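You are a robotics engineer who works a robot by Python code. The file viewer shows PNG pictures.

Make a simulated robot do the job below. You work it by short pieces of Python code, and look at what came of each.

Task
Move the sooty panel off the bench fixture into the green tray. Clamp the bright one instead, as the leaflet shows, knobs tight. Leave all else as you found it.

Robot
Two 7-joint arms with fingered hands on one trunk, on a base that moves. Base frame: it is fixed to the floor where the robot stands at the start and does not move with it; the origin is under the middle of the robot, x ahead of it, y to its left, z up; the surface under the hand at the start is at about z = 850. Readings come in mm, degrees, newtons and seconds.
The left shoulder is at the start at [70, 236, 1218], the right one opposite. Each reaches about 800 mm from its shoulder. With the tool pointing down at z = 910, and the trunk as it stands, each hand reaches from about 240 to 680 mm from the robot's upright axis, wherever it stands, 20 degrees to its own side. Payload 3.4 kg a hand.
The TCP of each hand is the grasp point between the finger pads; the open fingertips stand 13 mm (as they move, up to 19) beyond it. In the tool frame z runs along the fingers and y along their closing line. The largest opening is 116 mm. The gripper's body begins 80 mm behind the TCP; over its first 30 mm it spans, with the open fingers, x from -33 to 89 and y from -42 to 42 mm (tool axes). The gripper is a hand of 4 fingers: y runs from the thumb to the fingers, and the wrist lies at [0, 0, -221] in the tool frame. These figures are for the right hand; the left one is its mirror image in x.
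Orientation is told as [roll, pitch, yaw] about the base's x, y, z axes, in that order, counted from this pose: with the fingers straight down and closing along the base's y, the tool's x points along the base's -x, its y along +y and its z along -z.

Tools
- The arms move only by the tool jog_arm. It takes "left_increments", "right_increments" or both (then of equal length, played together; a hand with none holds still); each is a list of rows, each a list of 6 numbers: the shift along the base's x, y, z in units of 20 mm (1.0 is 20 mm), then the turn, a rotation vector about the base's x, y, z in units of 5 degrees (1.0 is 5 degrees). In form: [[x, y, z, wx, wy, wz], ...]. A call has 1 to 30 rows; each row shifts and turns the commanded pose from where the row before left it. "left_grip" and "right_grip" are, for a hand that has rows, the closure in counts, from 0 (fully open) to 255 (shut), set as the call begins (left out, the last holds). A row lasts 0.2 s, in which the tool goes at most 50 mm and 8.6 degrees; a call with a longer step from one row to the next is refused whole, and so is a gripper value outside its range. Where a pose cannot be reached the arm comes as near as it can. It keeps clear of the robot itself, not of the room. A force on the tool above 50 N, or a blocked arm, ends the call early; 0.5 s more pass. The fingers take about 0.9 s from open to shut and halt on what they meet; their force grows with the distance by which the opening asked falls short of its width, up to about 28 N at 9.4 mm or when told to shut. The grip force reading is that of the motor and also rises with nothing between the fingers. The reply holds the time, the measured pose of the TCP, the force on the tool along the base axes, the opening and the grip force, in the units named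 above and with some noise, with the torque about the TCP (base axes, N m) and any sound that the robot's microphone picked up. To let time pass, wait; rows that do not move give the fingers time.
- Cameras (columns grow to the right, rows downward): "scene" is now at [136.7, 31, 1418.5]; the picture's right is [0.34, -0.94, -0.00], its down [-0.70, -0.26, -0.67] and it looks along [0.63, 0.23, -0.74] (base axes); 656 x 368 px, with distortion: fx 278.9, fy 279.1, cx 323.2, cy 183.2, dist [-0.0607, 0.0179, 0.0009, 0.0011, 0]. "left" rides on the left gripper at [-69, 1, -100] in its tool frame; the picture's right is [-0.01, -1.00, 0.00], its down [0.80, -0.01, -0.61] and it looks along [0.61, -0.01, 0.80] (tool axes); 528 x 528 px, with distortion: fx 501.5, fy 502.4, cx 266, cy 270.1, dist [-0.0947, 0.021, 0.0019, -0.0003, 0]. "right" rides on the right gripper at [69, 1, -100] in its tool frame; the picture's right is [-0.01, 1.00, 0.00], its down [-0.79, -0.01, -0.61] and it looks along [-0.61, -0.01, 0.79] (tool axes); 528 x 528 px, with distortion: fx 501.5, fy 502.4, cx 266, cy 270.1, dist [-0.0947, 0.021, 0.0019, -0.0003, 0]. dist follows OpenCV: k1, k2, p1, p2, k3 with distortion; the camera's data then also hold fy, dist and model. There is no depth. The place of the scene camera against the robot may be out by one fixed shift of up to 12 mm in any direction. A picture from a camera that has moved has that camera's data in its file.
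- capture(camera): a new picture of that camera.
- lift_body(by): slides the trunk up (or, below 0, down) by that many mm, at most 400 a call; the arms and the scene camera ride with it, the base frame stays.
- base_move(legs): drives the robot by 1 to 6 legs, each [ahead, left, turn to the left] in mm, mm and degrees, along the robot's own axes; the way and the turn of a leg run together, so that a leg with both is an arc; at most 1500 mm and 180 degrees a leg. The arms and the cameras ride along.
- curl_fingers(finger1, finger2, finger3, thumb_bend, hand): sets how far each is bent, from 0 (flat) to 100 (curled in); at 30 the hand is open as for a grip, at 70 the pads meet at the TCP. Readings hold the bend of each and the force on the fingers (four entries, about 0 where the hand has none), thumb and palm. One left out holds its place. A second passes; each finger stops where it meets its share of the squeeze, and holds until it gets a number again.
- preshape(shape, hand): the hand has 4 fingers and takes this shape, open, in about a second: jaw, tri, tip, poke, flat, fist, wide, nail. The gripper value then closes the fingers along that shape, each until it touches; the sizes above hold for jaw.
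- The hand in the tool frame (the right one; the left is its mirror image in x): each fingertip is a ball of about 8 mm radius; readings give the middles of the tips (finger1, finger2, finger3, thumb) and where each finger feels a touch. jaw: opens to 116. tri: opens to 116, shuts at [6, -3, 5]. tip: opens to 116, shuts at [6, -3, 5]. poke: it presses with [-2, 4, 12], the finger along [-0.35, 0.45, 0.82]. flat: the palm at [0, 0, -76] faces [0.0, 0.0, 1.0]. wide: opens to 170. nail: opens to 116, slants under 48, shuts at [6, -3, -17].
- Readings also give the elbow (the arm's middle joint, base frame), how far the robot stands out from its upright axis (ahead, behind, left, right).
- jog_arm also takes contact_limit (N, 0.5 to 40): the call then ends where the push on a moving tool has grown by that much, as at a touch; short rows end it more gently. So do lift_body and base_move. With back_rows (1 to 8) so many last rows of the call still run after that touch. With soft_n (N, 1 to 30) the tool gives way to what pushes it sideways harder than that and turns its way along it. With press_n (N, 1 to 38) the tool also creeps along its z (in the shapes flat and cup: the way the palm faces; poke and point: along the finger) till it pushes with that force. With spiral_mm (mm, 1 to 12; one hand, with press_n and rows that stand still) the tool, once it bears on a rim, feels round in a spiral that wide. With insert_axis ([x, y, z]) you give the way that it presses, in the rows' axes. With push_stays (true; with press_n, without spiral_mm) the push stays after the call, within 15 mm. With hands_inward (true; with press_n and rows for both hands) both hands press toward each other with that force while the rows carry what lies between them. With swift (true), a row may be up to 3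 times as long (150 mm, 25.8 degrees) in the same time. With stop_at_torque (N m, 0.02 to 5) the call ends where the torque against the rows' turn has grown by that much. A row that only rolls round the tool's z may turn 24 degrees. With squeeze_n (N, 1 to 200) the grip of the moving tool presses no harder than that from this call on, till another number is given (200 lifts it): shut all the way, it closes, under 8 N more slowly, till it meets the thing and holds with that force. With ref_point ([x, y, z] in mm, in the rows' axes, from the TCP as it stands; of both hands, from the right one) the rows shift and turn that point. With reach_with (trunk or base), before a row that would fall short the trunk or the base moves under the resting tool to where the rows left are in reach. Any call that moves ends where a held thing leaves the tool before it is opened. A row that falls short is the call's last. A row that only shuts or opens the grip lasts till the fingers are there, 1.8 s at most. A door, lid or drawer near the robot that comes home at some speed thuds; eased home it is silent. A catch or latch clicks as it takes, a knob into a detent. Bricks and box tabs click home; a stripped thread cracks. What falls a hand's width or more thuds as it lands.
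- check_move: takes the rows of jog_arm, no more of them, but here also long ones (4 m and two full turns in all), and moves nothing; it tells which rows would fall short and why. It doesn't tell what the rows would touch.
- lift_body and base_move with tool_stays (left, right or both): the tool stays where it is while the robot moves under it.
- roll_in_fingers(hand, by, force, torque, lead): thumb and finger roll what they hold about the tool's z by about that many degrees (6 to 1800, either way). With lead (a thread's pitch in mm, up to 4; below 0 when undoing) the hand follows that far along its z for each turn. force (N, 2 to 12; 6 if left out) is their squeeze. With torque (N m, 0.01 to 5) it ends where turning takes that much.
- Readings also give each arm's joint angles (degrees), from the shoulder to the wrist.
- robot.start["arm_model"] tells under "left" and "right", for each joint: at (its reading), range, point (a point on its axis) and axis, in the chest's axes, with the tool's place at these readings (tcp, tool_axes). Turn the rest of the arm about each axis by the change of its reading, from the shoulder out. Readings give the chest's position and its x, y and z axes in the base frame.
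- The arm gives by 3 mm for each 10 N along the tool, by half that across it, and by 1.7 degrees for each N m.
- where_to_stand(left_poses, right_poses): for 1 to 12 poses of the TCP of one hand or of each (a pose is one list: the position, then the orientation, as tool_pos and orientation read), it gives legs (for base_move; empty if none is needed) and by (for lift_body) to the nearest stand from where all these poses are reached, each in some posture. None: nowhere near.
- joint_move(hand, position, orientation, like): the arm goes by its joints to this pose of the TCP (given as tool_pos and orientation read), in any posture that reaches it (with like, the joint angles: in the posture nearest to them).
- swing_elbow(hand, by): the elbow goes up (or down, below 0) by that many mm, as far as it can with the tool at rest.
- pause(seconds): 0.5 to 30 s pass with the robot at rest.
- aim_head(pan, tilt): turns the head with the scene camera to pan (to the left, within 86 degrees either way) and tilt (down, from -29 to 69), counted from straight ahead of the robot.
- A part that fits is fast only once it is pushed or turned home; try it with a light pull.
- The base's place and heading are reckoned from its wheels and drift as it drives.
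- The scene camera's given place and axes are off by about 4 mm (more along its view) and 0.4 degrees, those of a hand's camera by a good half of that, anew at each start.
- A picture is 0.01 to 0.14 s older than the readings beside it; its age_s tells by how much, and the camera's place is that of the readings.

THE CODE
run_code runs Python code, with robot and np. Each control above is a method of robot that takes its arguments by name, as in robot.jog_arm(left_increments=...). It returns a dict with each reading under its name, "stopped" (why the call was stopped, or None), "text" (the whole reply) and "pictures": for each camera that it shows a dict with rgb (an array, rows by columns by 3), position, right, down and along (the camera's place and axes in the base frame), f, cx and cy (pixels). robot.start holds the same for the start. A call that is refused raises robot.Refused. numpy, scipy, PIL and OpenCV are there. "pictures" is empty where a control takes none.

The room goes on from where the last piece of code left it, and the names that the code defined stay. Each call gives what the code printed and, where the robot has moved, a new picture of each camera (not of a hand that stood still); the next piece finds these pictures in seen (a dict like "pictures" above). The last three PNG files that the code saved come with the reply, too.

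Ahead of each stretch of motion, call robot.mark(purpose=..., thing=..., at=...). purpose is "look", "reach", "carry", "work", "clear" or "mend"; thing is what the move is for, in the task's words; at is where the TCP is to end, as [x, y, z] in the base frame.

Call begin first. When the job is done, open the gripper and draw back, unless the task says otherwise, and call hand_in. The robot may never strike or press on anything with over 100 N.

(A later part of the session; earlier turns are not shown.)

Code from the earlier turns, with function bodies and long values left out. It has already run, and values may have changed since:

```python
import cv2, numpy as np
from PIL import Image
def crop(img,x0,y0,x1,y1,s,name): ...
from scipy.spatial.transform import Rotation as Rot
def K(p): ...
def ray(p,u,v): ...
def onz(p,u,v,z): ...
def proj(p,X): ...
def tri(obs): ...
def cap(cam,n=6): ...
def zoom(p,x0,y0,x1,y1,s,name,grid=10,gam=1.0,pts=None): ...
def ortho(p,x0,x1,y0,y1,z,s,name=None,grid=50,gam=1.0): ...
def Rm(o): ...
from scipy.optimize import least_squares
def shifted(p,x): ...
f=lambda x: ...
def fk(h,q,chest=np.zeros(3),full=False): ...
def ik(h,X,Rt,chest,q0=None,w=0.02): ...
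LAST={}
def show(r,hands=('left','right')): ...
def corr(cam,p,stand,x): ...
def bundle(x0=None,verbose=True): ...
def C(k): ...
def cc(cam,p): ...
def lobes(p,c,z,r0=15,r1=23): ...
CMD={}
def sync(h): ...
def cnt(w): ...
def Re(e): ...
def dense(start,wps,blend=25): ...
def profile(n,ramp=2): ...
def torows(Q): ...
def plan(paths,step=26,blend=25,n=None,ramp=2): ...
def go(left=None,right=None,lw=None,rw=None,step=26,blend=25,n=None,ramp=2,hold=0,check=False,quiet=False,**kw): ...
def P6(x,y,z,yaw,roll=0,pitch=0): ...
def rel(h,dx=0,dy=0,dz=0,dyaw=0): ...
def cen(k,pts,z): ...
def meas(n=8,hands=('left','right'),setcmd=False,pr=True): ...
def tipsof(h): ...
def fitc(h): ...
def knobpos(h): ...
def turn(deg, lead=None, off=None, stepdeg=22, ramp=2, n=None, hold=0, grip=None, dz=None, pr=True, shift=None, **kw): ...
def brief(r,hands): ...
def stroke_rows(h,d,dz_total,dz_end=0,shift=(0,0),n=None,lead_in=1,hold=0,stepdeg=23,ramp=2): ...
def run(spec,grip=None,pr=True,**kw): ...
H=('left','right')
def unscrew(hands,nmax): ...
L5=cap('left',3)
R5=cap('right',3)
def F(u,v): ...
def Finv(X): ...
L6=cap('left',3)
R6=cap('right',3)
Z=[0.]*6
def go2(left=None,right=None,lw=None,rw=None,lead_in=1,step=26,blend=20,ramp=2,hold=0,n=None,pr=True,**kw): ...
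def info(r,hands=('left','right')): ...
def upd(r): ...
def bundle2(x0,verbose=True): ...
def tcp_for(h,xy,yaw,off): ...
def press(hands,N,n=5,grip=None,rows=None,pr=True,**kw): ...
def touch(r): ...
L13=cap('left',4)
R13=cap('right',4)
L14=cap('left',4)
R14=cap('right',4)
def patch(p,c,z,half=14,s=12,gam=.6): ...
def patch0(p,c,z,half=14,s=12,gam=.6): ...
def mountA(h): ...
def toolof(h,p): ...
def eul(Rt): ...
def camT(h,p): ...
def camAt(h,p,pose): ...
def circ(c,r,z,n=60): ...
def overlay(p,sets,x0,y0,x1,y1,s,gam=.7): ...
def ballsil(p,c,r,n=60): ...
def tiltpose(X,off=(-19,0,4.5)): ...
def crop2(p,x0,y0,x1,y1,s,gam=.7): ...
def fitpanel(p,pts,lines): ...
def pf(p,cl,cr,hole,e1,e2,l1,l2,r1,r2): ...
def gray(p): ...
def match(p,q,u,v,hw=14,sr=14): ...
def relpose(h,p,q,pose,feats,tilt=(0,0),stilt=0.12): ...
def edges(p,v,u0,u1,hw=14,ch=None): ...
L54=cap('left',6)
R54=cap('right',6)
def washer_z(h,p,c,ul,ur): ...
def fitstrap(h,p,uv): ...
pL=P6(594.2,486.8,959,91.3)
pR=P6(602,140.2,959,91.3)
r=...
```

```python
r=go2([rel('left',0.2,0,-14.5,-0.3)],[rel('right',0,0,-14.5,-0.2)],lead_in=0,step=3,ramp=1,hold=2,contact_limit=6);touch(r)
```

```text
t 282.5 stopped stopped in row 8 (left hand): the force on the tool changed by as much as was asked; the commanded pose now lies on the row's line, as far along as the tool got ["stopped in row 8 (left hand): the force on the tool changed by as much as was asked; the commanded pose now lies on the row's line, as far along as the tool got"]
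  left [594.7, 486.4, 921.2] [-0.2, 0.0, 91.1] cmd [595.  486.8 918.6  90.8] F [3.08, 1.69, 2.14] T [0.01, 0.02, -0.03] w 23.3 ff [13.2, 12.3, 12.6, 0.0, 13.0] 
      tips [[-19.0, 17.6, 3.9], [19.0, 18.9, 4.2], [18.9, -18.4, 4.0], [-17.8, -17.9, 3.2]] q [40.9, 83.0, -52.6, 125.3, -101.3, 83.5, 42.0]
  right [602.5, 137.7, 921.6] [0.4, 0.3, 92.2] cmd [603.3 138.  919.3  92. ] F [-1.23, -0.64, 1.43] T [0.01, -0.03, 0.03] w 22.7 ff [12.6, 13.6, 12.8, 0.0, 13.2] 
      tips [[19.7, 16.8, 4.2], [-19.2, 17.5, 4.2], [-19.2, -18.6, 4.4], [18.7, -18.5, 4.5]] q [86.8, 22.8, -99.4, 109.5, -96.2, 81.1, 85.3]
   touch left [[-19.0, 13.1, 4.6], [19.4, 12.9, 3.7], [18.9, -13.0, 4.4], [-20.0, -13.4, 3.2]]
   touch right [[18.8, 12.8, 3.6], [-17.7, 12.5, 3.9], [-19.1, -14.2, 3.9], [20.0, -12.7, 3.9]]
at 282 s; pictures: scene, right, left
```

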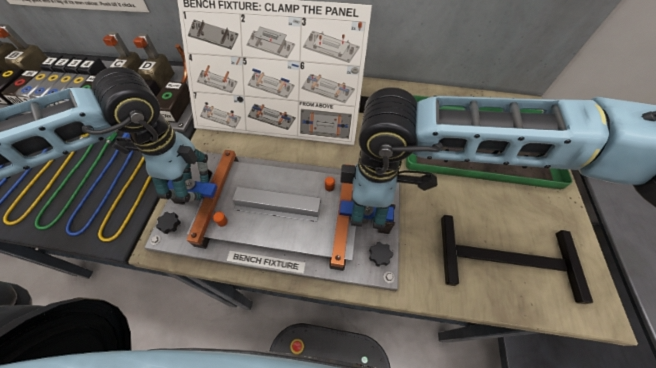

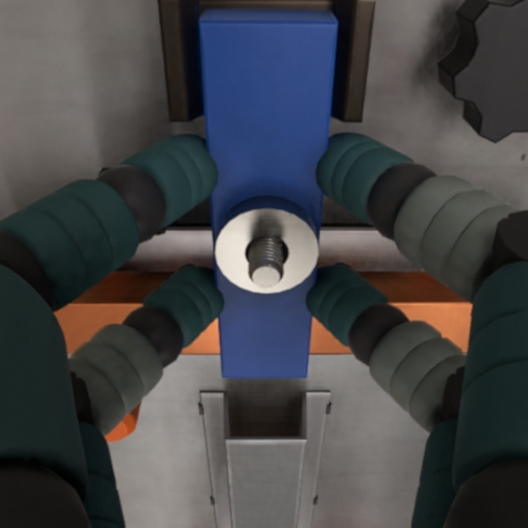

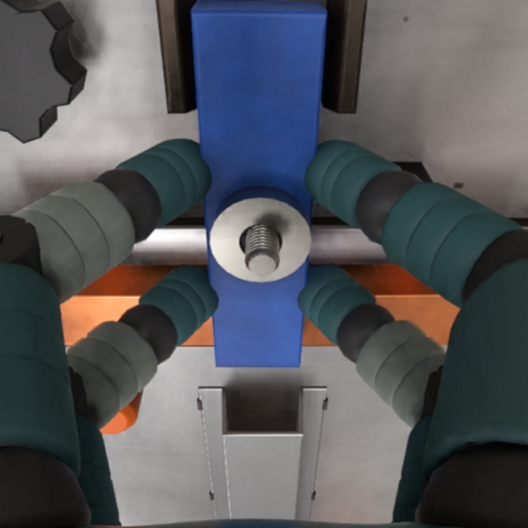

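```python
CMD['left']=P6(594.7,486.7,920.6,91.0);CMD['right']=P6(602.8,138,921,92.1)
kl=P6(522.9,521.4,889,181.5);kr=P6(533.7,101.3,889,181.5)
robot.mark(purpose='reach',thing='knobs',at=list(kl[:3]))
r=go2([rel('left',dz=40),kl+[0,0,68,0,0,0],kl+[0,0,26,0,0,0]],[rel('right',dz=40),kr+[0,0,68,0,0,0],kr+[0,0,26,0,0,0]],lw=42,rw=42,lead_in=2,blend=14,step=27,ramp=2)
L55=cap('left',6);R55=cap('right',6);S55=cap('scene',8)
Image.fromarray(np.hstack([crop2(L55,170,100,360,290,3.5,.55),crop2(R55,170,100,360,290,3.5,.55)])).save('a.png')
```

```text
t 287.6 stopped None []
  left [524.6, 520.0, 915.4] [-0.4, -0.1, -178.5] cmd [522.9 521.4 915.  181.5] F [0.7, -0.1, 0.0] T [0.02, -0.01, 0.0] w 41.3 ff [0.0, 0.0, 0.1, 0.1, 0.1] 
      tips [[-19.1, 29.6, 4.1], [18.4, 29.0, 3.1], [18.2, -28.7, 4.9], [-17.6, -28.6, 4.3]] q [36.0, 104.0, -58.1, 136.1, -97.9, 67.4, 128.6]
  right [533.4, 102.3, 916.0] [0.4, 0.0, -178.5] cmd [533.7 101.3 915.  181.5] F [-1.0, -0.4, -0.7] T [0.02, 0.01, 0.03] w 42.7 ff [0.0, 0.1, 0.0, 0.0, 0.1] 
      tips [[18.5, 29.9, 5.5], [-19.2, 28.0, 3.8], [-19.0, -29.1, 5.1], [19.4, -29.1, 4.1]] q [87.2, 30.7, -103.4, 127.5, -101.2, 80.1, 6.9]
at 288 s; pictures: scene, right, left, a.png
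```

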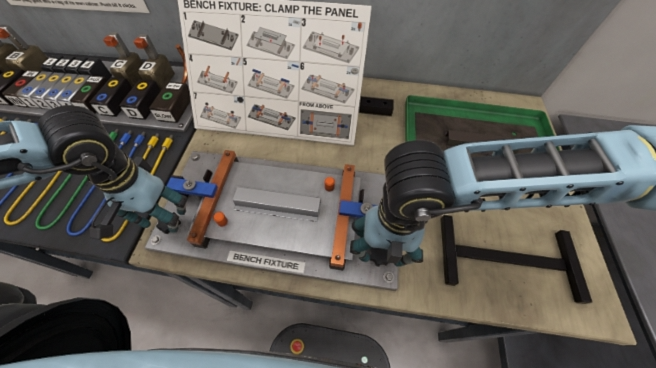

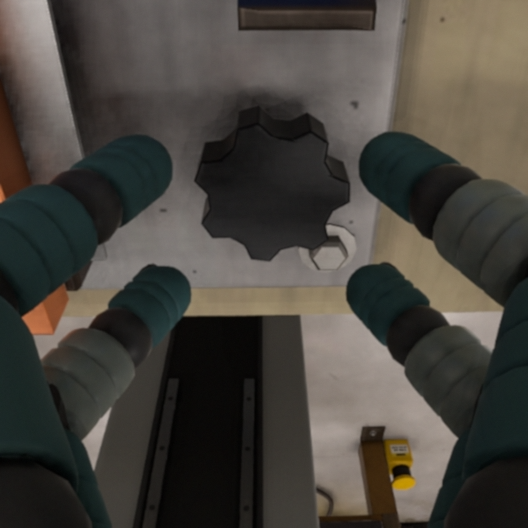

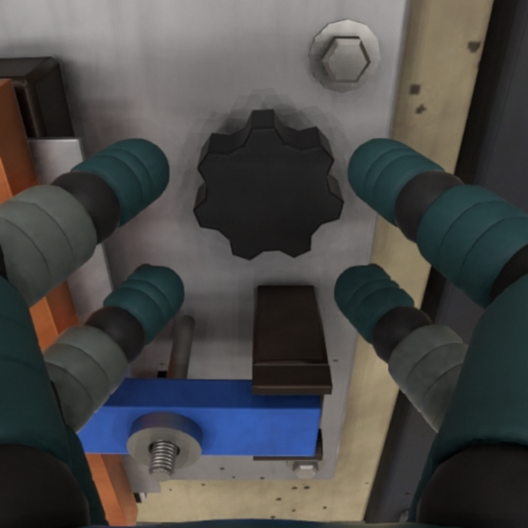

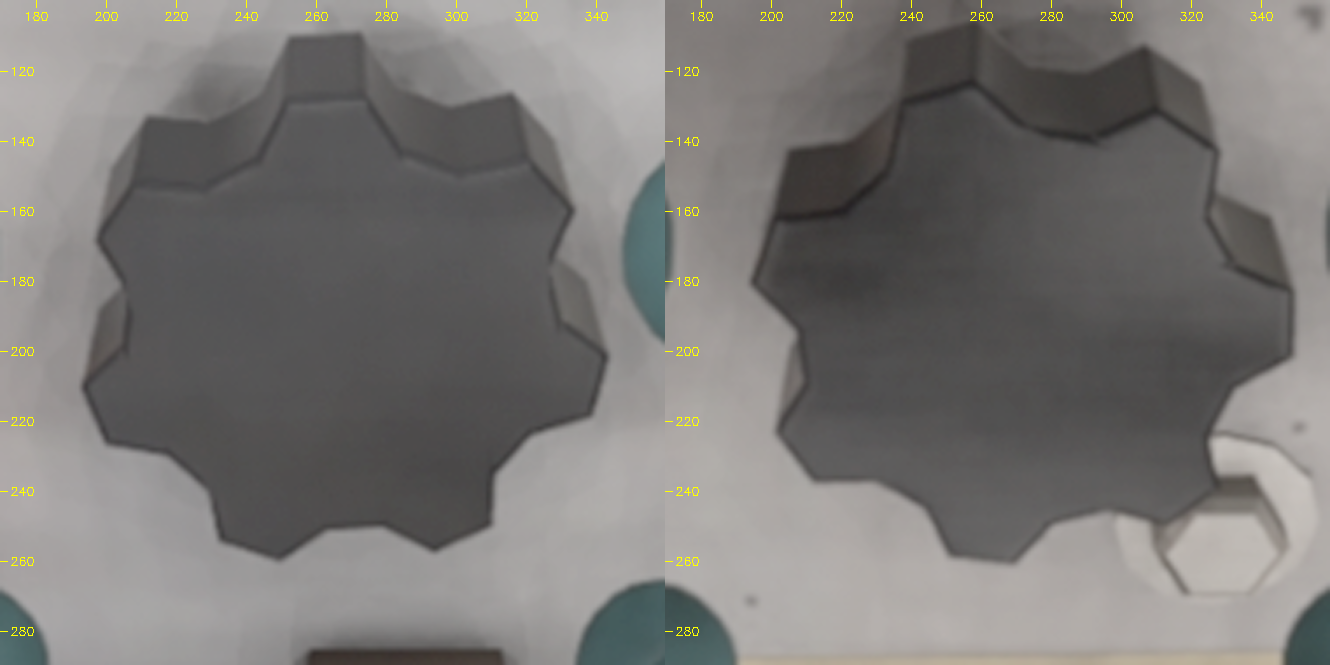

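```python
def fitknob(h,p,uv,z0,sz=1.0):
    q=camT(h,p);uv=np.array(uv,float)
    X=np.array([onz(q,*u,z0) for u in uv]);c=X.mean(0);a=np.arctan2(*(X-c)[:,1::-1].T)
    ph=np.angle(np.mean(np.exp(7j*a)))/7;k=np.round((a-ph)/(2*np.pi/7));sg=np.sign(((a-ph-k*2*np.pi/7)))
    def f(x):
        an=x[3]+k*2*np.pi/7+sg*x[4];P=np.stack([22*np.cos(an),22*np.sin(an),0*an],1)
        return np.r_[((proj(q,Rot.from_rotvec(np.radians([x[5],x[6],0])).apply(P)+x[:3])-uv)/0.6).ravel(),(x[2]-z0)/sz,x[5:]/1.0]
    s=least_squares(f,[c[0],c[1],z0,ph,.13,0,0]);print(h,'knob',s.x[:3].round(2),'tilt',s.x[5:].round(1),'phase',np.degrees(s.x[3]).round(1),'rms',np.sqrt(np.mean(s.fun**2)).round(2),'| at z0',c.round(2));return s.x
kl55=[(251.5,128.7),(274,127.7),(320.5,145.5),(333,160),(342.7,201),(338.5,218),(310,249.7),(293.5,257),(249.5,259.3),(232.5,254),(200,226),(193.3,210),(197.7,168),(208,152.7)]
kr55=[(237.7,129),(257.7,123.5),(310,130.7),(327.3,142.7),(349,182.7),(349,201),(327.5,238.5),(313,248.5),(269.3,260.3),(251,258),(212,237),(201.7,223),(194.7,180.5),(201,162.3)]
xl=fitknob('left',L55,kl55,24.8);xr=fitknob('right',R55,kr55,25.2)
Image.fromarray(np.hstack([crop2(L6,160,140,360,330,3.3,.5),crop2(R6,160,140,360,330,3.3,.5)])).save('a.png')
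```

```text
left knob [ 0.53 -2.16 27.48] tilt [-0.4 -0.4] phase 21.6 rms 0.7 | at z0 [-1.01 -2.1  24.8 ]
right knob [-1.67  1.79 25.72] tilt [ 0.7 -0.3] phase -16.2 rms 0.49 | at z0 [-1.38  1.78 25.2 ]
at 288 s; pictures: a.png
```

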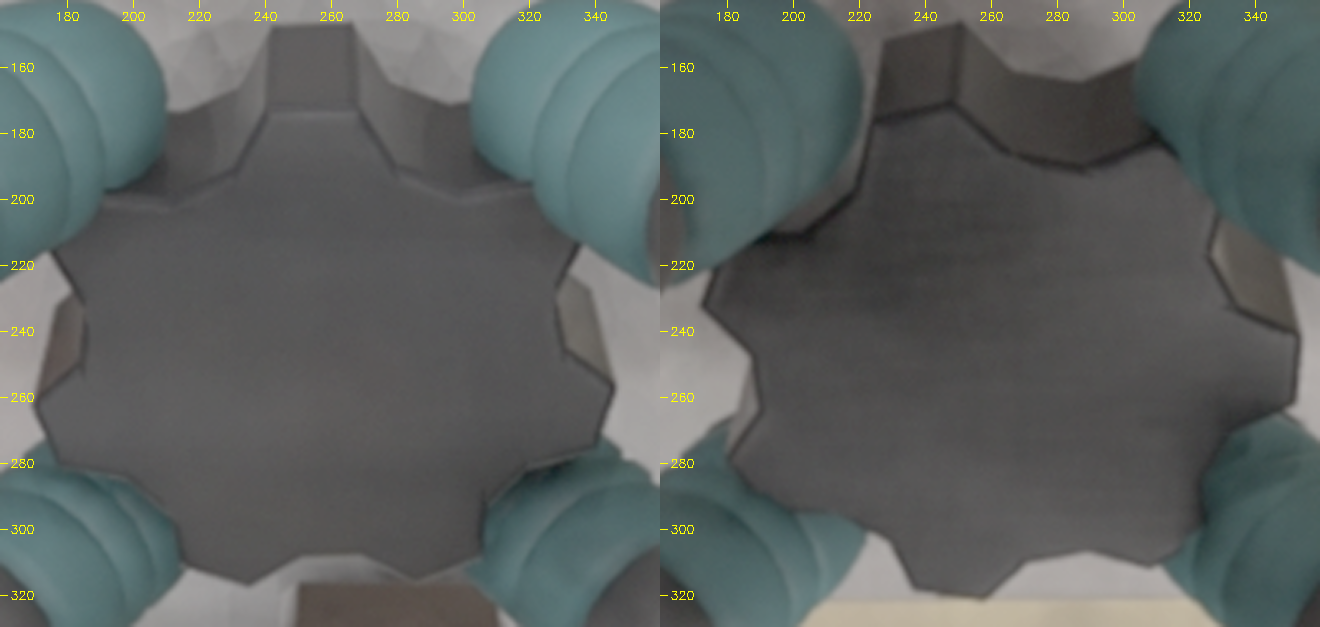

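```python
def fitknob2(h,p,uv,c0,z0,sz=3.0):
    q=camT(h,p);uv=np.array(uv,float)
    X=np.array([onz(q,*u,z0) for u in uv]);c=np.r_[c0,z0];a=np.arctan2(*(X-c)[:,1::-1].T)
    ph=np.angle(np.mean(np.exp(7j*a)))/7;k=np.round((a-ph)/(2*np.pi/7));sg=np.sign(((a-ph-k*2*np.pi/7)))
    def f(x):
        an=x[3]+k*2*np.pi/7+sg*x[4];P=np.stack([22*np.cos(an),22*np.sin(an),0*an],1)
        return np.r_[((proj(q,Rot.from_rotvec(np.radians([x[5],x[6],0])).apply(P)+x[:3])-uv)/0.6).ravel(),(x[2]-z0)/sz,x[5:]/1.0]
    s=least_squares(f,[c[0],c[1],z0,ph,.13,0,0]);print(h,'knob',s.x[:3].round(2),'tilt',s.x[5:].round(1),'phase',np.degrees(s.x[3]).round(1),'rms',np.sqrt(np.mean(s.fun**2)).round(2));return s.x
al=fitknob2('left',L6,[(241,174.5),(267.5,174),(345.7,256.5),(340.5,274.5),(285.5,315),(235,316.5),(177.5,279.5),(170.5,262)],(-1,0.5),0)
ar=fitknob2('right',R6,[(225,177),(248.5,170.7),(353,241),(352,262),(308.5,311.5),(257.5,321),(236.5,317.7),(180.3,278.5),(172.7,232)],(-1,-.8),-1)
xl=fitknob2('left',L55,kl55,(0,-2),26);xr=fitknob2('right',R55,kr55,(-1,2),26)
KB={'left':np.array([-0.65,0.8])-al[:2],'right':np.array([-0.95,-0.8])-ar[:2]};print(KB)
for h,x,a in (('left',xl,al),('right',xr,ar)): print(h,'true centre',x[:2]+KB[h],'dz to old grip',x[2]-a[2])
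```

```text
left knob [0.49 0.47 0.83] tilt [-0.7 -1.1] phase 23.7 rms 0.94
right knob [-2.65 -0.64 -0.32] tilt [-0.1 -0.8] phase -14.0 rms 0.67
left knob [ 0.69 -2.16 27.8 ] tilt [-0.4 -0.1] phase 21.6 rms 0.49
right knob [-1.7   1.79 25.78] tilt [ 0.7 -0.4] phase -16.2 rms 0.48
{'left': array([-1.14198156,  0.33418508]), 'right': array([ 1.69855937, -0.15597712])}
left true centre [-0.44837267 -1.82589628] dz to old grip 26.971249742558957
right true centre [-0.00540497  1.63887506] dz to old grip 26.10281967837811
at 288 s; pictures: none, as the robot has not moved
```

```python
dl=Rm(CMD['left'][3:])@np.array([-0.45,-1.8,0]);dr=Rm(CMD['right'][3:])@np.array([0,1.6,0])
r=go2([rel('left',dl[0],dl[1],-9),rel('left',dl[0],dl[1],-26.5)],[rel('right',dr[0],dr[1],-9),rel('right',dr[0],dr[1],-26)],lead_in=0,step=9,blend=3,pr=False)
r=go2([CMD['left']],[CMD['right']],lw=0,rw=0,lead_in=0,n=1,hold=3,squeeze_n=12);touch(r)
print(fitc('left'),fitc('right'))
L56=cap('left',5);R56=cap('right',5)
```

```text
t 290.8 stopped None []
  left [522.8, 522.6, 887.7] [-0.4, -0.1, -178.5] cmd [522.4 523.2 888.5 181.5] F [0.06, 0.16, -0.08] T [0.01, 0.02, -0.01] w 21.3 ff [6.5, 7.8, 5.8, 0.0, 7.4] 
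      tips [[-19.0, 19.5, 3.4], [18.8, 21.6, 3.7], [19.0, -17.2, 3.9], [-19.0, -15.5, 4.5]] q [33.3, 101.6, -60.6, 134.0, -102.3, 64.4, 129.4]
  right [532.8, 99.5, 890.5] [0.4, 0.0, -178.5] cmd [533.7  99.7 889.  181.5] F [-0.11, 0.06, 0.2] T [0.0, 0.01, -0.02] w 21.8 ff [9.7, 3.3, 9.8, 0.0, 3.0] 
      tips [[19.3, 18.8, 4.9], [-19.6, 14.7, 2.8], [-19.5, -17.3, 3.8], [19.9, -14.9, 3.2]] q [84.7, 30.7, -106.2, 126.3, -105.3, 78.0, 6.7]
   touch left [[-14.9, 15.9, 3.5], [14.8, 16.9, 3.4], [15.3, -12.8, 3.8], [-14.8, -11.7, 3.7]]
   touch right [[14.5, 13.7, 3.3], [-16.4, 12.0, 3.3], [-15.1, -14.2, 4.5], [16.6, -12.7, 3.5]]
[ 0.87516709  2.05904372 26.48166783] [ 0.3850069   0.25859769 25.5955229 ]
at 291 s; pictures: scene, right, left
```

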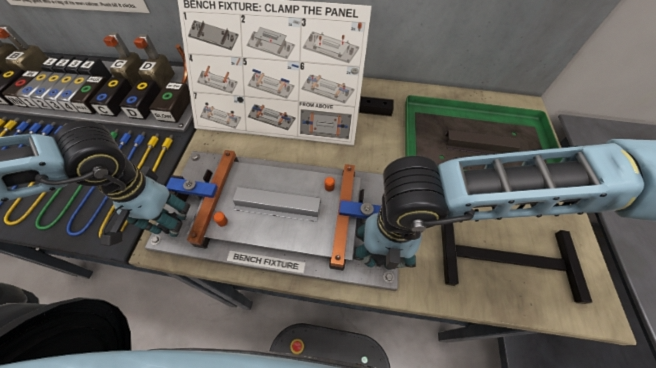

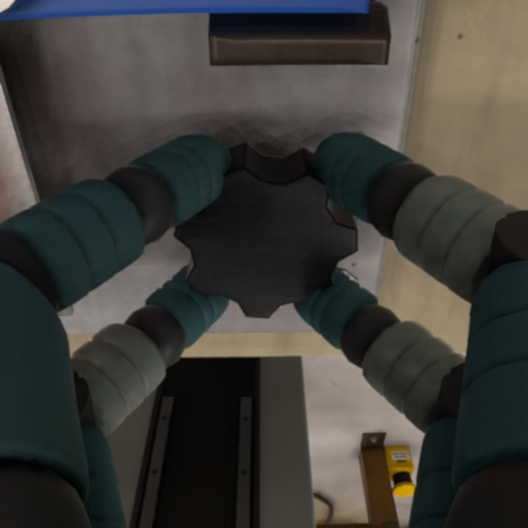

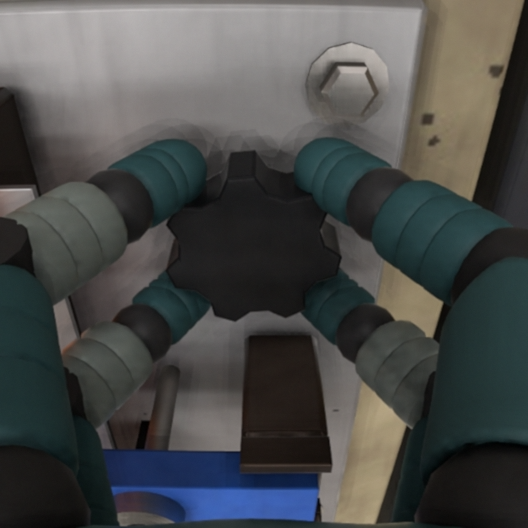

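```python
ST={'left':np.array([595.0,490.8]),'right':np.array([602.6,137.3])}
Y0={'left':205.7,'right':334.3}
T0={h:P6(*tcp_for(h,ST[h],Y0[h],fitc(h)),966,Y0[h]) for h in H};print(T0)
robot.mark(purpose='carry',thing='knobs',at=list(T0['left'][:3]))
pl=[rel('left',dz=84,dyaw=8),T0['left']+[0,0,8,0,0,0],T0['left']];pr=[rel('right',dz=84,dyaw=50),T0['right']+[0,0,8,0,0,0],T0['right']]
go(pl,pr,check=True)
r=go2(pl,pr,lead_in=0,step=27,blend=14,ramp=2);touch(r)
print(fitc('left'),fitc('right'))
L57=cap('left',6);R57=cap('right',6)
Image.fromarray(np.vstack([np.hstack([L5['rgb'],L57['rgb']]),np.hstack([R5['rgb'],R57['rgb']])])).save('a.png')
Image.fromarray(np.vstack([np.hstack([crop2(L5,160,140,360,330,3.3,.5),crop2(L57,160,140,360,330,3.3,.5)]),np.hstack([crop2(R5,165,140,365,330,3.3,.5),crop2(R57,165,140,365,330,3.3,.5)])])).save('b.png')
```

```text
{'left': array([593.31848403, 492.27583282, 966.        ,   0.        ,   0.        , 205.7       ]), 'right': array([602.83477763, 136.90002182, 966.        ,   0.        ,   0.        , 334.3       ])}
21 rows; every row is in reach
left fingertips at the last pose, as now bent (base frame): [[585.0, 466.0, 963.0], [619.0, 482.0, 963.0], [603.0, 516.0, 963.0], [569.0, 498.0, 963.0]]
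right fingertips at the last pose, as now bent (base frame): [[594.0, 162.0, 961.0], [626.0, 142.0, 963.0], [612.0, 113.0, 962.0], [579.0, 132.0, 963.0]]
t 295.6 stopped None []
  left [594.1, 491.9, 967.8] [-0.5, 0.1, -154.1] cmd [593.3 492.3 966.  205.7] F [-0.6, 0.1, -0.8] T [-0.02, 0.01, 0.01] w 19.8 ff [7.8, 9.1, 7.8, 0.0, 8.9] 
      tips [[-18.6, 18.2, 4.0], [18.7, 19.8, 4.3], [19.0, -17.2, 3.9], [-18.5, -15.9, 5.1]] q [43.4, 84.7, -46.4, 126.3, -95.1, 90.5, 155.9]
  right [603.9, 137.4, 967.0] [0.1, 0.0, -25.6] cmd [602.8 136.9 966.  334.3] F [0.9, -0.5, -0.6] T [0.01, -0.03, -0.01] w 21.1 ff [11.5, 3.6, 12.8, 0.0, 3.8] 
      tips [[19.0, 18.3, 3.9], [-19.1, 14.9, 3.0], [-19.5, -17.3, 3.8], [18.6, -16.2, 3.0]] q [93.2, 24.0, -97.3, 111.6, -89.7, 83.2, -156.8]
   touch left [[-14.7, 14.9, 4.0], [15.4, 15.7, 3.8], [15.0, -12.5, 3.6], [-15.5, -13.6, 4.9]]
   touch right [[15.2, 13.8, 3.5], [-16.3, 11.9, 3.7], [-14.9, -13.7, 3.4], [16.1, -13.3, 2.3]]
[ 0.83965686  1.1782615  25.81979582] [ 0.25358478  0.00481615 25.33896739]
at 296 s; pictures: scene, right, left, a.png, b.png
```

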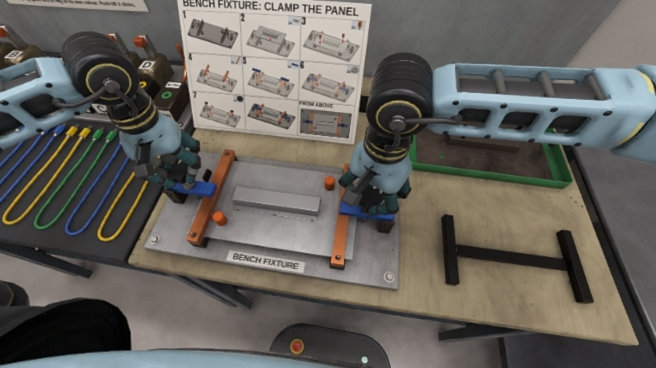

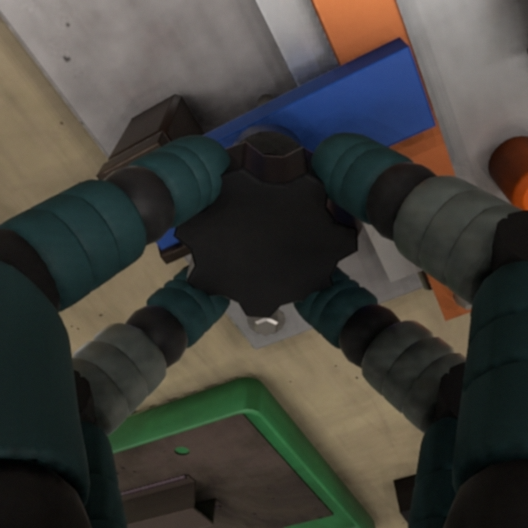

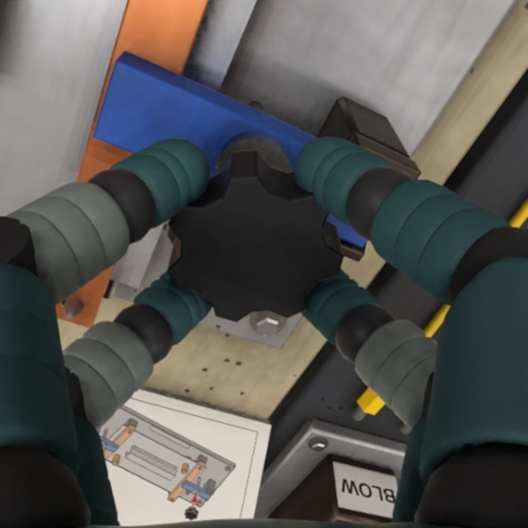

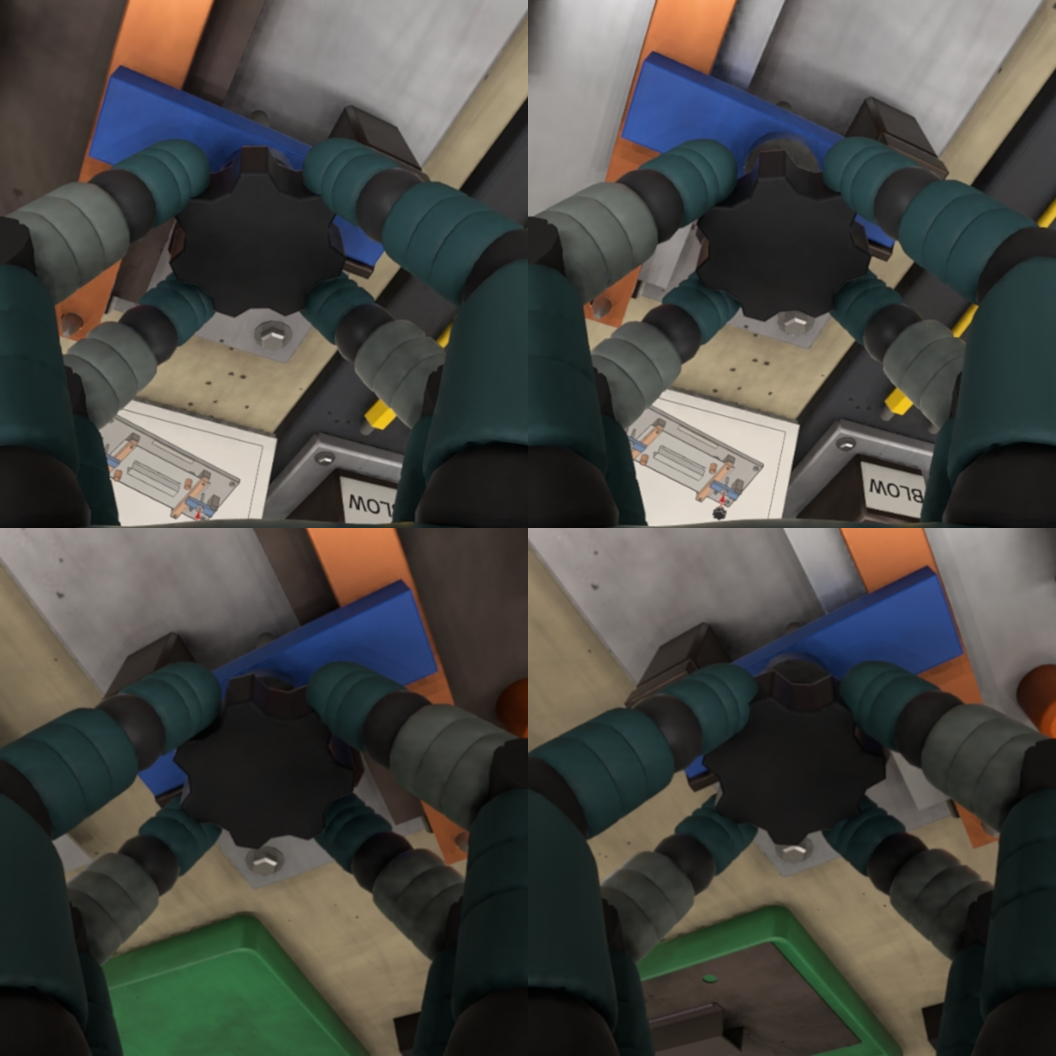

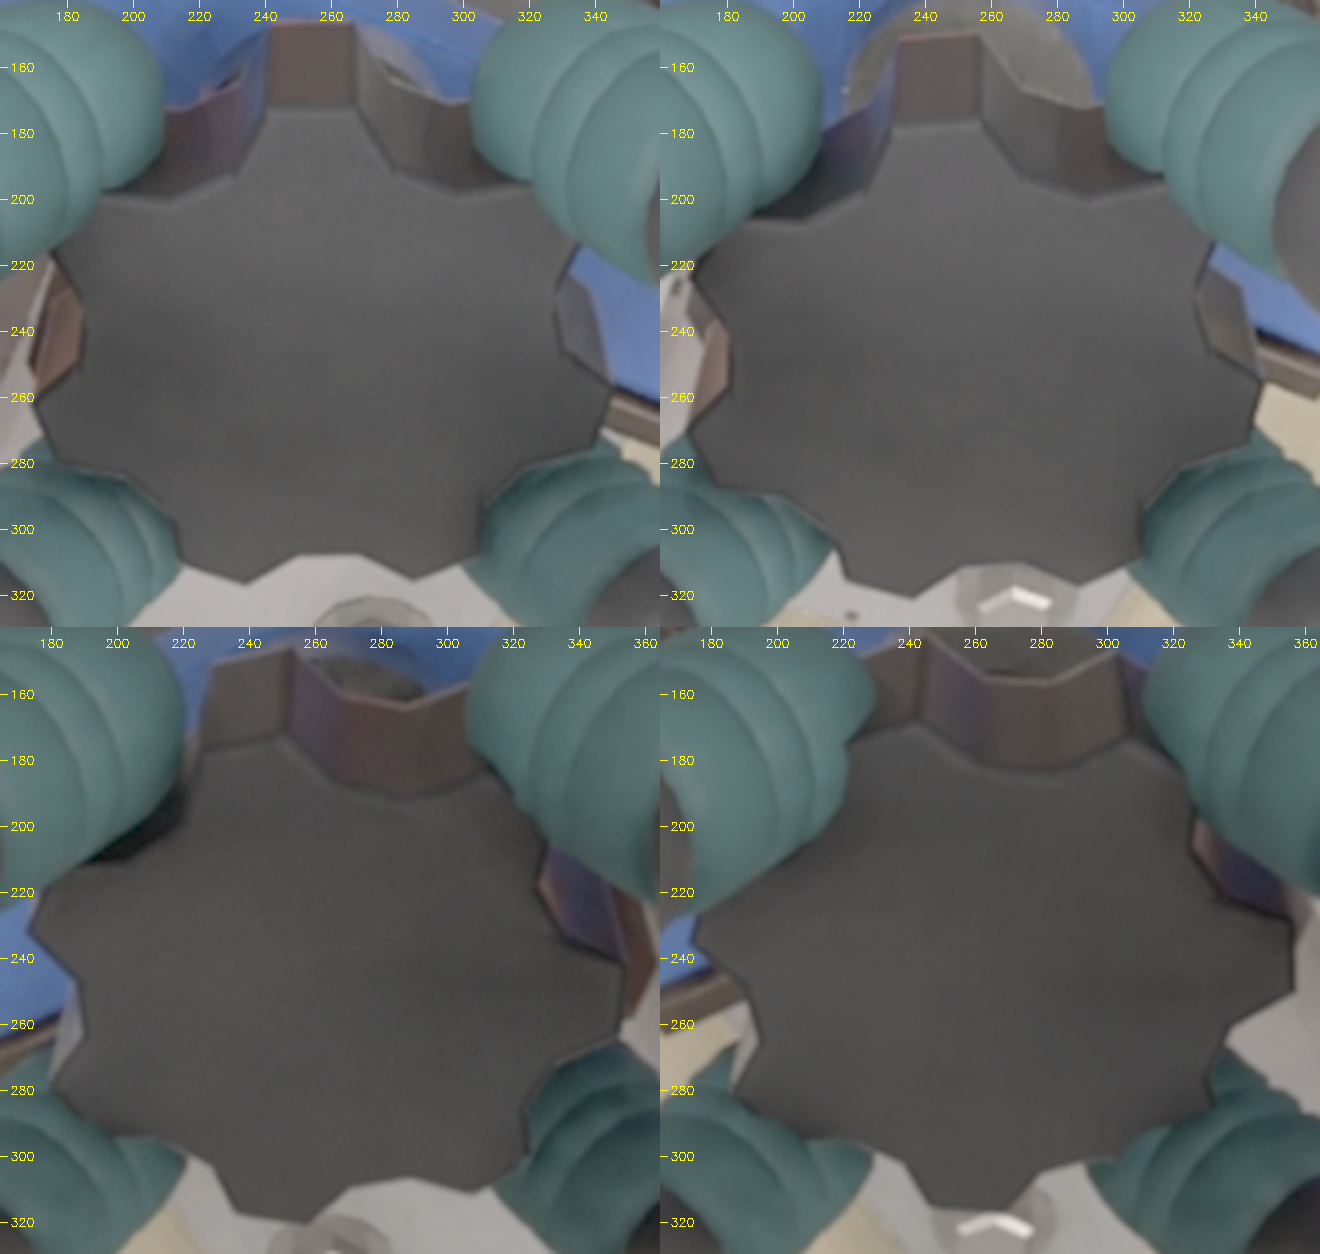

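```python
_m=match
def match(p,q,u,v,hw=12,sr=22): return _m(p,q,u,v,hw,sr)
pL=P6(594.5,491.2,956.3,205.5);pR=P6(602.3,137.2,957,334.5)
nL=relpose('left',L5,L57,pL,[(352,108,864.4),(272,334,870.5),(238,378,849.3),(210,381,849.3),(290,360,864.4),(70,325,910),(275,440,853),(489,75,849.3)],tilt=(-0.3,0))
nR=relpose('right',R5,R57,pR,[(60,67,864.4),(175,107,864.4),(264,333,870.5),(257,357,864.4),(246,387,876),(322,371,849.3)],tilt=(0,-0.1))
a0=fitknob2('left',L5,[(240.7,173),(267,172.7),(345.3,256),(340,274.5),(285,315),(234,316.5),(177,279.5),(170,262)],(0,0.5),0)
a1=fitknob2('left',L57,[(230,178.3),(256.5,176),(342,255.5),(338,274),(286.5,317),(236,320.7),(216,315.3),(176,287),(168,270)],(1,1),0)
b0=fitknob2('right',R5,[(226,177),(249.5,171),(353.5,241),(352.3,262),(308,311),(257,320.3),(236,317),(180,278.5),(173,231.5)],(-2,-.8),-1)
b1=fitknob2('right',R57,[(242,169),(305.5,172),(355.3,229),(356,250),(267.5,317),(246.5,315.5),(187,281.5),(174.3,235.5)],(0,0),0)
KD={}
for h,p0,p1,x0,x1 in (('left',pL,nL,a0,a1),('right',pR,nR,b0,b1)):
    def bottom(p,x): return p[:3]+Rm(p[3:])@(x[:3]+Rot.from_rotvec(np.radians([x[5],x[6],0])).apply([0,0,24]))
    KD[h]=bottom(p0,x0)-bottom(p1,x1);print(h,KD[h].round(2))
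```

```text
(352, 108) [-7.7 -8.4] 1.0
   (272, 334) [ -5.4 -14.6] 0.82
   (238, 378) [ -4.4 -13.5] 0.95
   (210, 381) [ -3.8 -13.4] 0.96
   (290, 360) [ -5.7 -14. ] 0.96
   (70, 325) [  2. -16.] 0.77
   (275, 440) [ -5.5 -13.9] 0.99
   (489, 75) [-14.2  -7.3] 1.0
left hand moved by [-0.74  0.94 10.15 -0.46  0.23  0.36] res [-1.6 -0.5  0.3  0.6  0.1  0.2  0.1  0.2 -0.1 -0.3 -0.1 -2.1  0.5  0.4  0.5  1.1 -1.3  1.9]
   (60, 67) [ 6.7 -8.2] 0.98
   (175, 107) [ 3.4 -9.6] 1.0
   (264, 333) [  1.  -12.7] 0.91
   (257, 357) [  0.9 -11.9] 0.98
   (246, 387) [ 3.9 -8.7] 0.99
   (322, 371) [  0.3 -11.1] 0.88
right hand moved by [ 0.9  -0.81  7.67  0.01 -0.07 -0.16] res [-0.1 -0.2 -0.   0.3  0.5  0.9  1.   0.2 -4.5 -7.5  0.1 -0.   0.1  0.3]
left knob [0.3  0.59 0.77] tilt [-0.9 -0.5] phase 23.8 rms 0.78
left knob [1.18 1.53 0.44] tilt [-0.7 -0.2] phase 20.1 rms 0.62
right knob [-2.52 -0.57 -0.44] tilt [ 0.4 -0.2] phase -13.5 rms 0.72
right knob [-1.69  0.01  0.07] tilt [ 0.5 -0.4] phase -19.6 rms 0.85
left [ -0.55  -0.8  -10.47]
right [-0.47  0.02 -7.17]
at 296 s; pictures: none, as the robot has not moved
```

```python
robot.mark(purpose='carry',thing='knobs onto the studs',at=[592.8,491.5,953])
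r=go2(left=[rel('left',-0.55,-0.8,-4),rel('left',-0.55,-0.8,-9.5)],right=[rel('right',-0.47,0.02,-4),rel('right',-0.47,0.02,-8)],step=3,blend=1,hold=3,contact_limit=4)
brief(r,H)
```

```text
t 298.2 stopped None []
  left [593.7, 492.5, 956.9] [-0.5, 0.1, -154.1] cmd [592.8 491.5 956.5 205.7] F [0.25, -0.21, -0.84] T [0.05, 0.0, 0.01] w 20.2 ff [7.5, 9.5, 7.5, 0.0, 9.3] 
      tips [[-18.6, 18.2, 4.0], [18.7, 19.8, 4.3], [19.0, -17.2, 3.9], [-18.5, -15.9, 5.1]] q [42.3, 84.5, -47.2, 126.3, -96.4, 89.0, 156.0]
  right [603.6, 137.1, 958.5] [0.1, 0.0, -25.8] cmd [602.4 136.9 958.  334.3] F [-0.21, -0.01, -0.38] T [-0.02, -0.02, -0.02] w 21.2 ff [11.6, 3.1, 12.6, 0.0, 3.6] 
      tips [[19.0, 18.3, 3.9], [-19.1, 14.9, 3.0], [-19.5, -17.3, 3.8], [18.6, -16.2, 3.0]] q [92.5, 23.9, -98.0, 111.4, -90.7, 82.5, -156.6]
t 298.2 stopped None []
  left [593.7, 492.5, 956.9] yaw -154.1 cmd [592.8 491.5 956.5 205.7] F [0.25, -0.21, -0.84] T [0.05, 0.0, 0.01] w 20.2 c [ 0.8  1.2 25.8] q7 156.0
  right [603.6, 137.1, 958.5] yaw -25.8 cmd [602.4 136.9 958.  334.3] F [-0.21, -0.01, -0.38] T [-0.02, -0.02, -0.02] w 21.2 c [ 0.3  0.  25.3] q7 -156.6
at 298 s; pictures: scene, right, left
```

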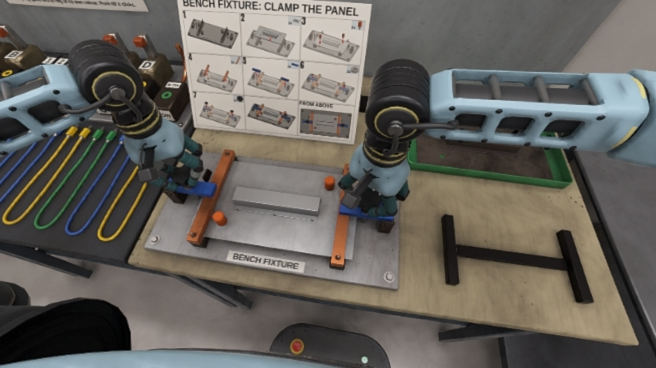

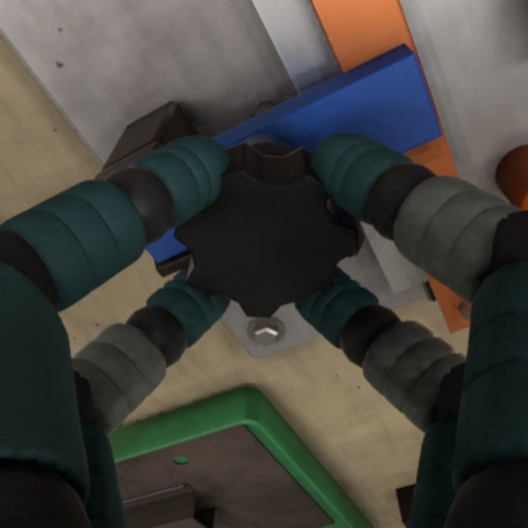

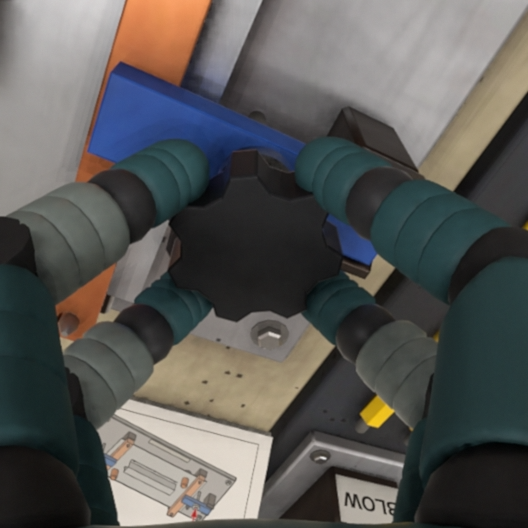

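```python
r=press(H,3,n=8)
brief(r,H)
for h in H: print(h,knobpos(h).round(1))
```

```text
t 300.4 stopped None []
  left [593.9, 493.3, 952.5] [-0.4, 0.2, -154.0] cmd [592.8 491.5 952.5 205.7] F [1.92, 1.53, 0.55] T [-0.02, -0.02, -0.02] w 20.9 ff [11.4, 14.6, 12.8, 0.0, 13.6] 
      tips [[-18.6, 18.2, 4.0], [19.0, 19.0, 3.9], [19.0, -17.2, 3.9], [-18.4, -15.8, 4.0]] q [41.8, 84.4, -47.5, 126.1, -97.0, 88.3, 156.0]
  right [603.8, 136.8, 954.3] [0.2, -0.1, -25.7] cmd [602.4 136.9 954.3 334.3] F [-0.59, 0.23, 1.38] T [-0.01, 0.01, 0.04] w 20.9 ff [16.7, 6.3, 16.2, 0.0, 6.1] 
      tips [[19.0, 18.3, 3.9], [-19.5, 13.9, 3.1], [-18.6, -17.4, 3.4], [19.2, -15.4, 2.7]] q [92.1, 23.7, -98.3, 111.2, -91.1, 82.1, -156.7]
t 300.4 stopped None []
  left [593.9, 493.3, 952.5] yaw -154.0 cmd [592.8 491.5 952.5 205.7] F [1.92, 1.53, 0.55] T [-0.02, -0.02, -0.02] w 20.9 c [ 0.8  1.1 25.7] q7 156.0
  right [603.8, 136.8, 954.3] yaw -25.7 cmd [602.4 136.9 954.3 334.3] F [-0.59, 0.23, 1.38] T [-0.01, 0.01, 0.04] w 20.9 c [ 0.5  0.2 25.1] q7 -156.7
left [595.1 492.7 952.5]
right [603.4 137.2 954.3]
at 300 s; pictures: scene, right, left
```

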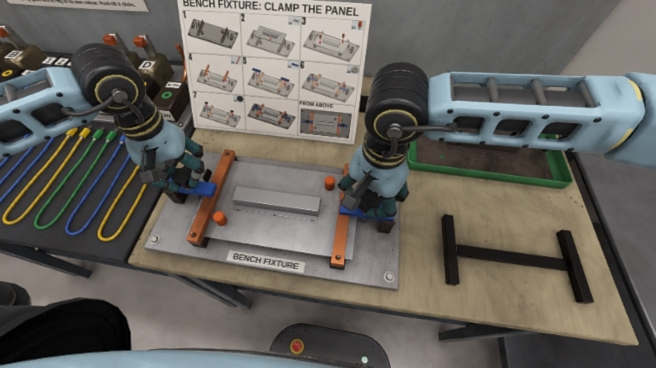

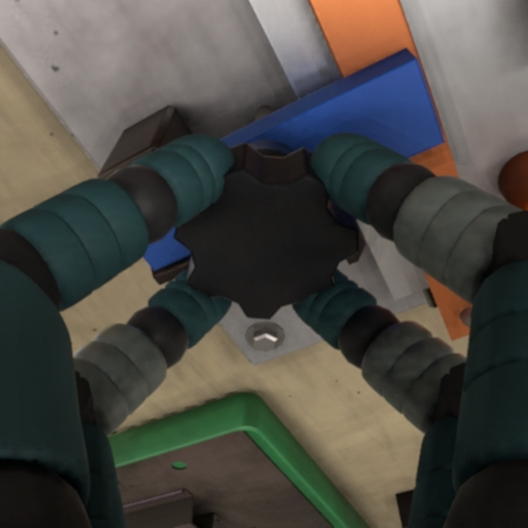

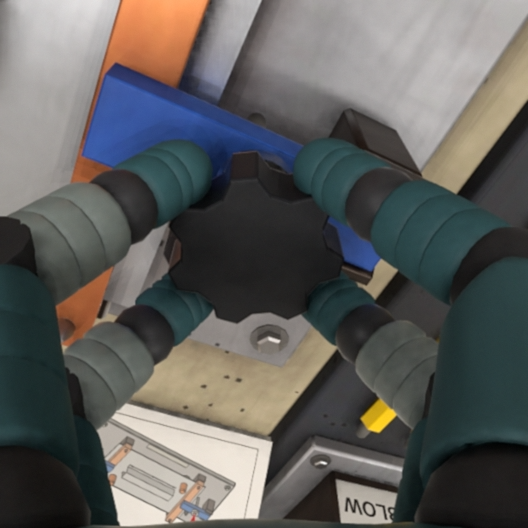

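```python
robot.mark(purpose='work',thing='knobs, screw on',at=[594,492,951])
c0={h:CMD[h].copy() for h in H}
off={h:fitc(h) for h in H}
r=turn({h:-315 for h in H},lead=0,off=off,stepdeg=20,hold=2,shift={'left':[0.4,0.3,0]},press_n=3,stop_at_torque=0.25)
for h in H: print(h,knobpos(h).round(1))
print(r['text'])
```

```text
t 305.0 stopped None []
  left [594.3, 491.9, 952.4] yaw -109.3 cmd [ 594.3  491.9  952.4 -109.3] F [3.45, 1.87, 2.22] T [0.04, -0.02, 0.03] w 20.9 c [ 1.   1.3 25.9] q7 -159.6
  right [603.6, 137.6, 952.6] yaw 19.4 cmd [603.6 137.6 952.6  19.4] F [-0.4, -0.42, 2.54] T [-0.03, 0.0, 0.04] w 20.4 c [ 0.5  0.2 25.1] q7 157.5
left [595.9 492.4 952.4]
right [603.1 137.6 952.6]
t: 305.0
left_tool_pos: [594.3, 491.9, 952.4]
left_orientation: [-0.1, -0.3, -109.3]
left_contact_force: [2.2, 1.4, 1.4]
left_mean force: [3.45, 1.87, 2.22]
left_ft_torque: [0.04, -0.02, 0.03]
left_width: 20.9
left_grasp_force: 11.8
left_shape: jaw
left_bend: [63.0, 62.0, 64.0, 64.0]
left_finger forces: [12.4, 14.8, 12.4, 0.0, 11.9, 0.0]
left_fingertips: [[-18.6, 18.2, 4.0], [19.1, 19.8, 3.8], [19.0, -17.2, 3.9], [-18.4, -15.8, 4.0]]
left_touch: [[-15.5, 15.2, 4.0], [14.9, 15.8, 3.4], [15.9, -13.0, 3.9], [-15.2, -12.0, 3.6]]
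left_joint angles: [39.2, 84.5, -45.1, 126.0, -96.7, 87.8, -159.6]
left_elbow: [339.7, 663.3, 1191.5]
right_tool_pos: [603.6, 137.6, 952.6]
right_orientation: [0.2, 0.4, 19.4]
right_contact_force: [-1.2, 0.4, 1.3]
right_mean force: [-0.4, -0.42, 2.54]
right_ft_torque: [-0.03, 0.0, 0.04]
right_width: 20.4
right_grasp_force: 11.8
right_shape: jaw
right_bend: [63.0, 66.0, 64.0, 64.0]
right_finger forces: [16.3, 7.4, 16.1, 0.0, 5.8, 0.1]
right_fingertips: [[19.0, 18.3, 3.9], [-19.5, 13.9, 3.1], [-18.6, -17.4, 3.4], [19.2, -15.4, 2.7]]
right_touch: [[15.1, 14.6, 3.5], [-16.6, 12.0, 2.8], [-15.0, -14.8, 4.3], [16.7, -13.4, 3.4]]
right_joint angles: [84.1, 24.3, -91.0, 111.0, -96.1, 88.6, 157.5]
right_elbow: [556.2, -167.4, 1185.1]
left joints allow a turn about the tool's z of: [10.0, -330.0]
right joints allow a turn about the tool's z of: [10.0, -330.0]
trunk travel left (down, up): [-721.0, 219.0]
robot x, y, heading: [226.2, 155.8, -0.1]
stands out: [433.0, 263.0, 575.0, 374.0]
chest position: [228.6, 156.9, 1211.9]
chest axes: [[1.0, 0.0026, -0.0024], [-0.0026, 1.0, -0.0014], [0.0024, 0.0014, 1.0]]
head pan, tilt: [10.0, 58.0]
at 305 s; pictures: scene, right, left
```

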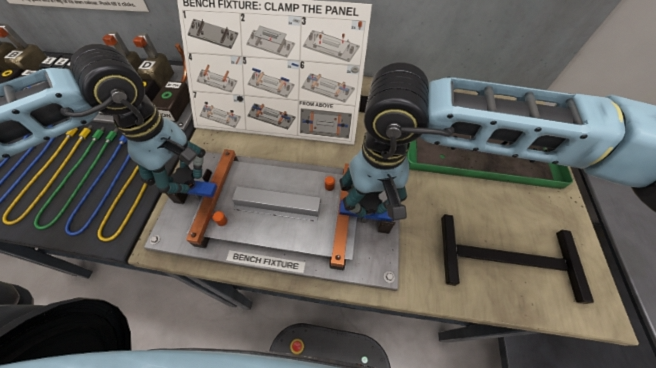

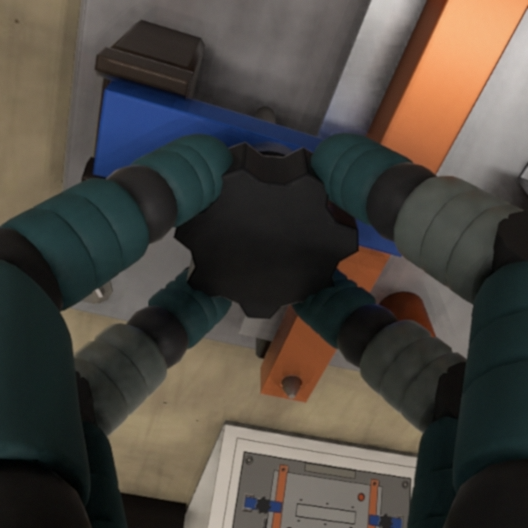

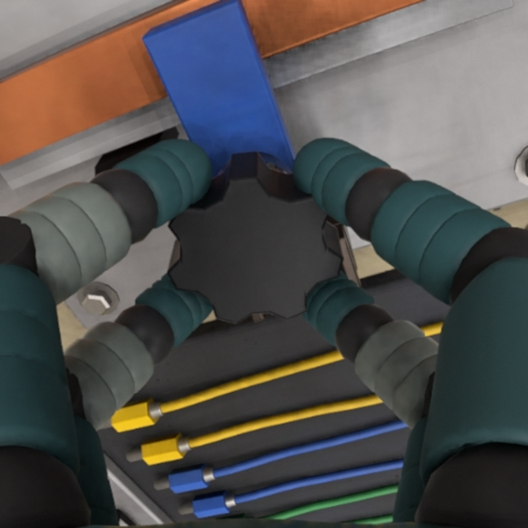

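```python
r=go2(left=[rel('left',0.5,0.3,2.5)],right=[rel('right',0,0,2.5)],n=2,ramp=0,lead_in=0,hold=4,pr=False)
brief(r,H)
```

```text
t 306.8 stopped None []
  left [594.6, 491.9, 952.8] yaw -109.2 cmd [ 594.8  492.2  954.9 -109.3] F [-0.6, 0.26, -2.58] T [-0.02, 0.02, -0.01] w 20.5 c [ 0.7  1.  25.6] q7 -159.3
  right [603.7, 137.6, 953.1] yaw 19.6 cmd [603.6 137.6 955.1  19.4] F [-1.32, -0.1, -3.49] T [-0.01, 0.03, 0.04] w 20.2 c [ 0.4  0.3 25. ] q7 157.4
at 307 s; pictures: scene
```

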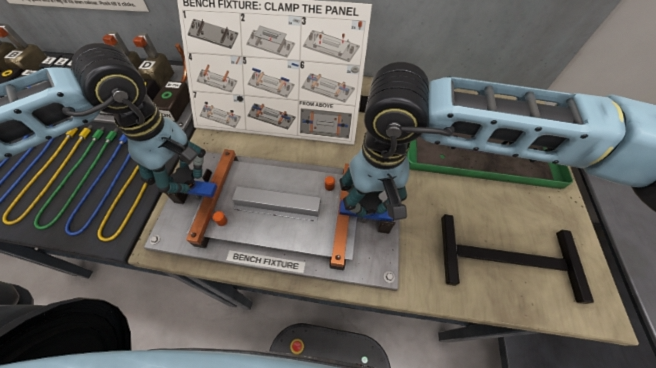

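```python
def cshift(h):
    c=fitc(h);return (Rm(LAST[h+'_orientation'])@np.r_[c[:2],0])[:2]
sh={h:cshift(h) for h in H};print(sh)
r=run({h:stroke_rows(h,315,-1.6,shift=sh[h],lead_in=2) for h in H},grip=42)
r=run({h:([Z]*3,CMD[h]) for h in H},grip=0,squeeze_n=12)
```

```text
{'left': array([1.15219295, 0.30620115]), 'right': array([-0.46792638,  0.19418353])}
t 311.8 stopped None []
  left [594.7, 492.2, 951.6] yaw -154.2 cmd [596.  492.5 953.3 205.7] F [-0.3, -1.0, -0.4] T [0.0, -0.02, 0.02] w 43.3 c [-0.3 -0.2 34.6] q7 155.5
  right [603.6, 137.3, 952.4] yaw -25.5 cmd [603.1 137.8 953.5 334.4] F [0.1, -0.2, -0.2] T [-0.02, 0.01, 0.0] w 42.0 c [-0.7 -0.3 35. ] q7 -157.0
t 313.4 stopped None []
  left [594.6, 492.1, 951.1] yaw -154.3 cmd [596.  492.5 953.3 205.7] F [-0.46, -0.06, -0.03] T [-0.03, -0.06, 0.02] w 21.7 c [ 0.7  0.1 26.5] q7 155.3
  right [602.7, 136.6, 953.0] yaw -25.6 cmd [603.1 137.8 953.5 334.4] F [-0.27, 0.13, 0.17] T [0.03, -0.01, 0.01] w 22.8 c [ 0.2 -0.2 26.8] q7 -156.8
at 313 s; pictures: scene, right, left
```

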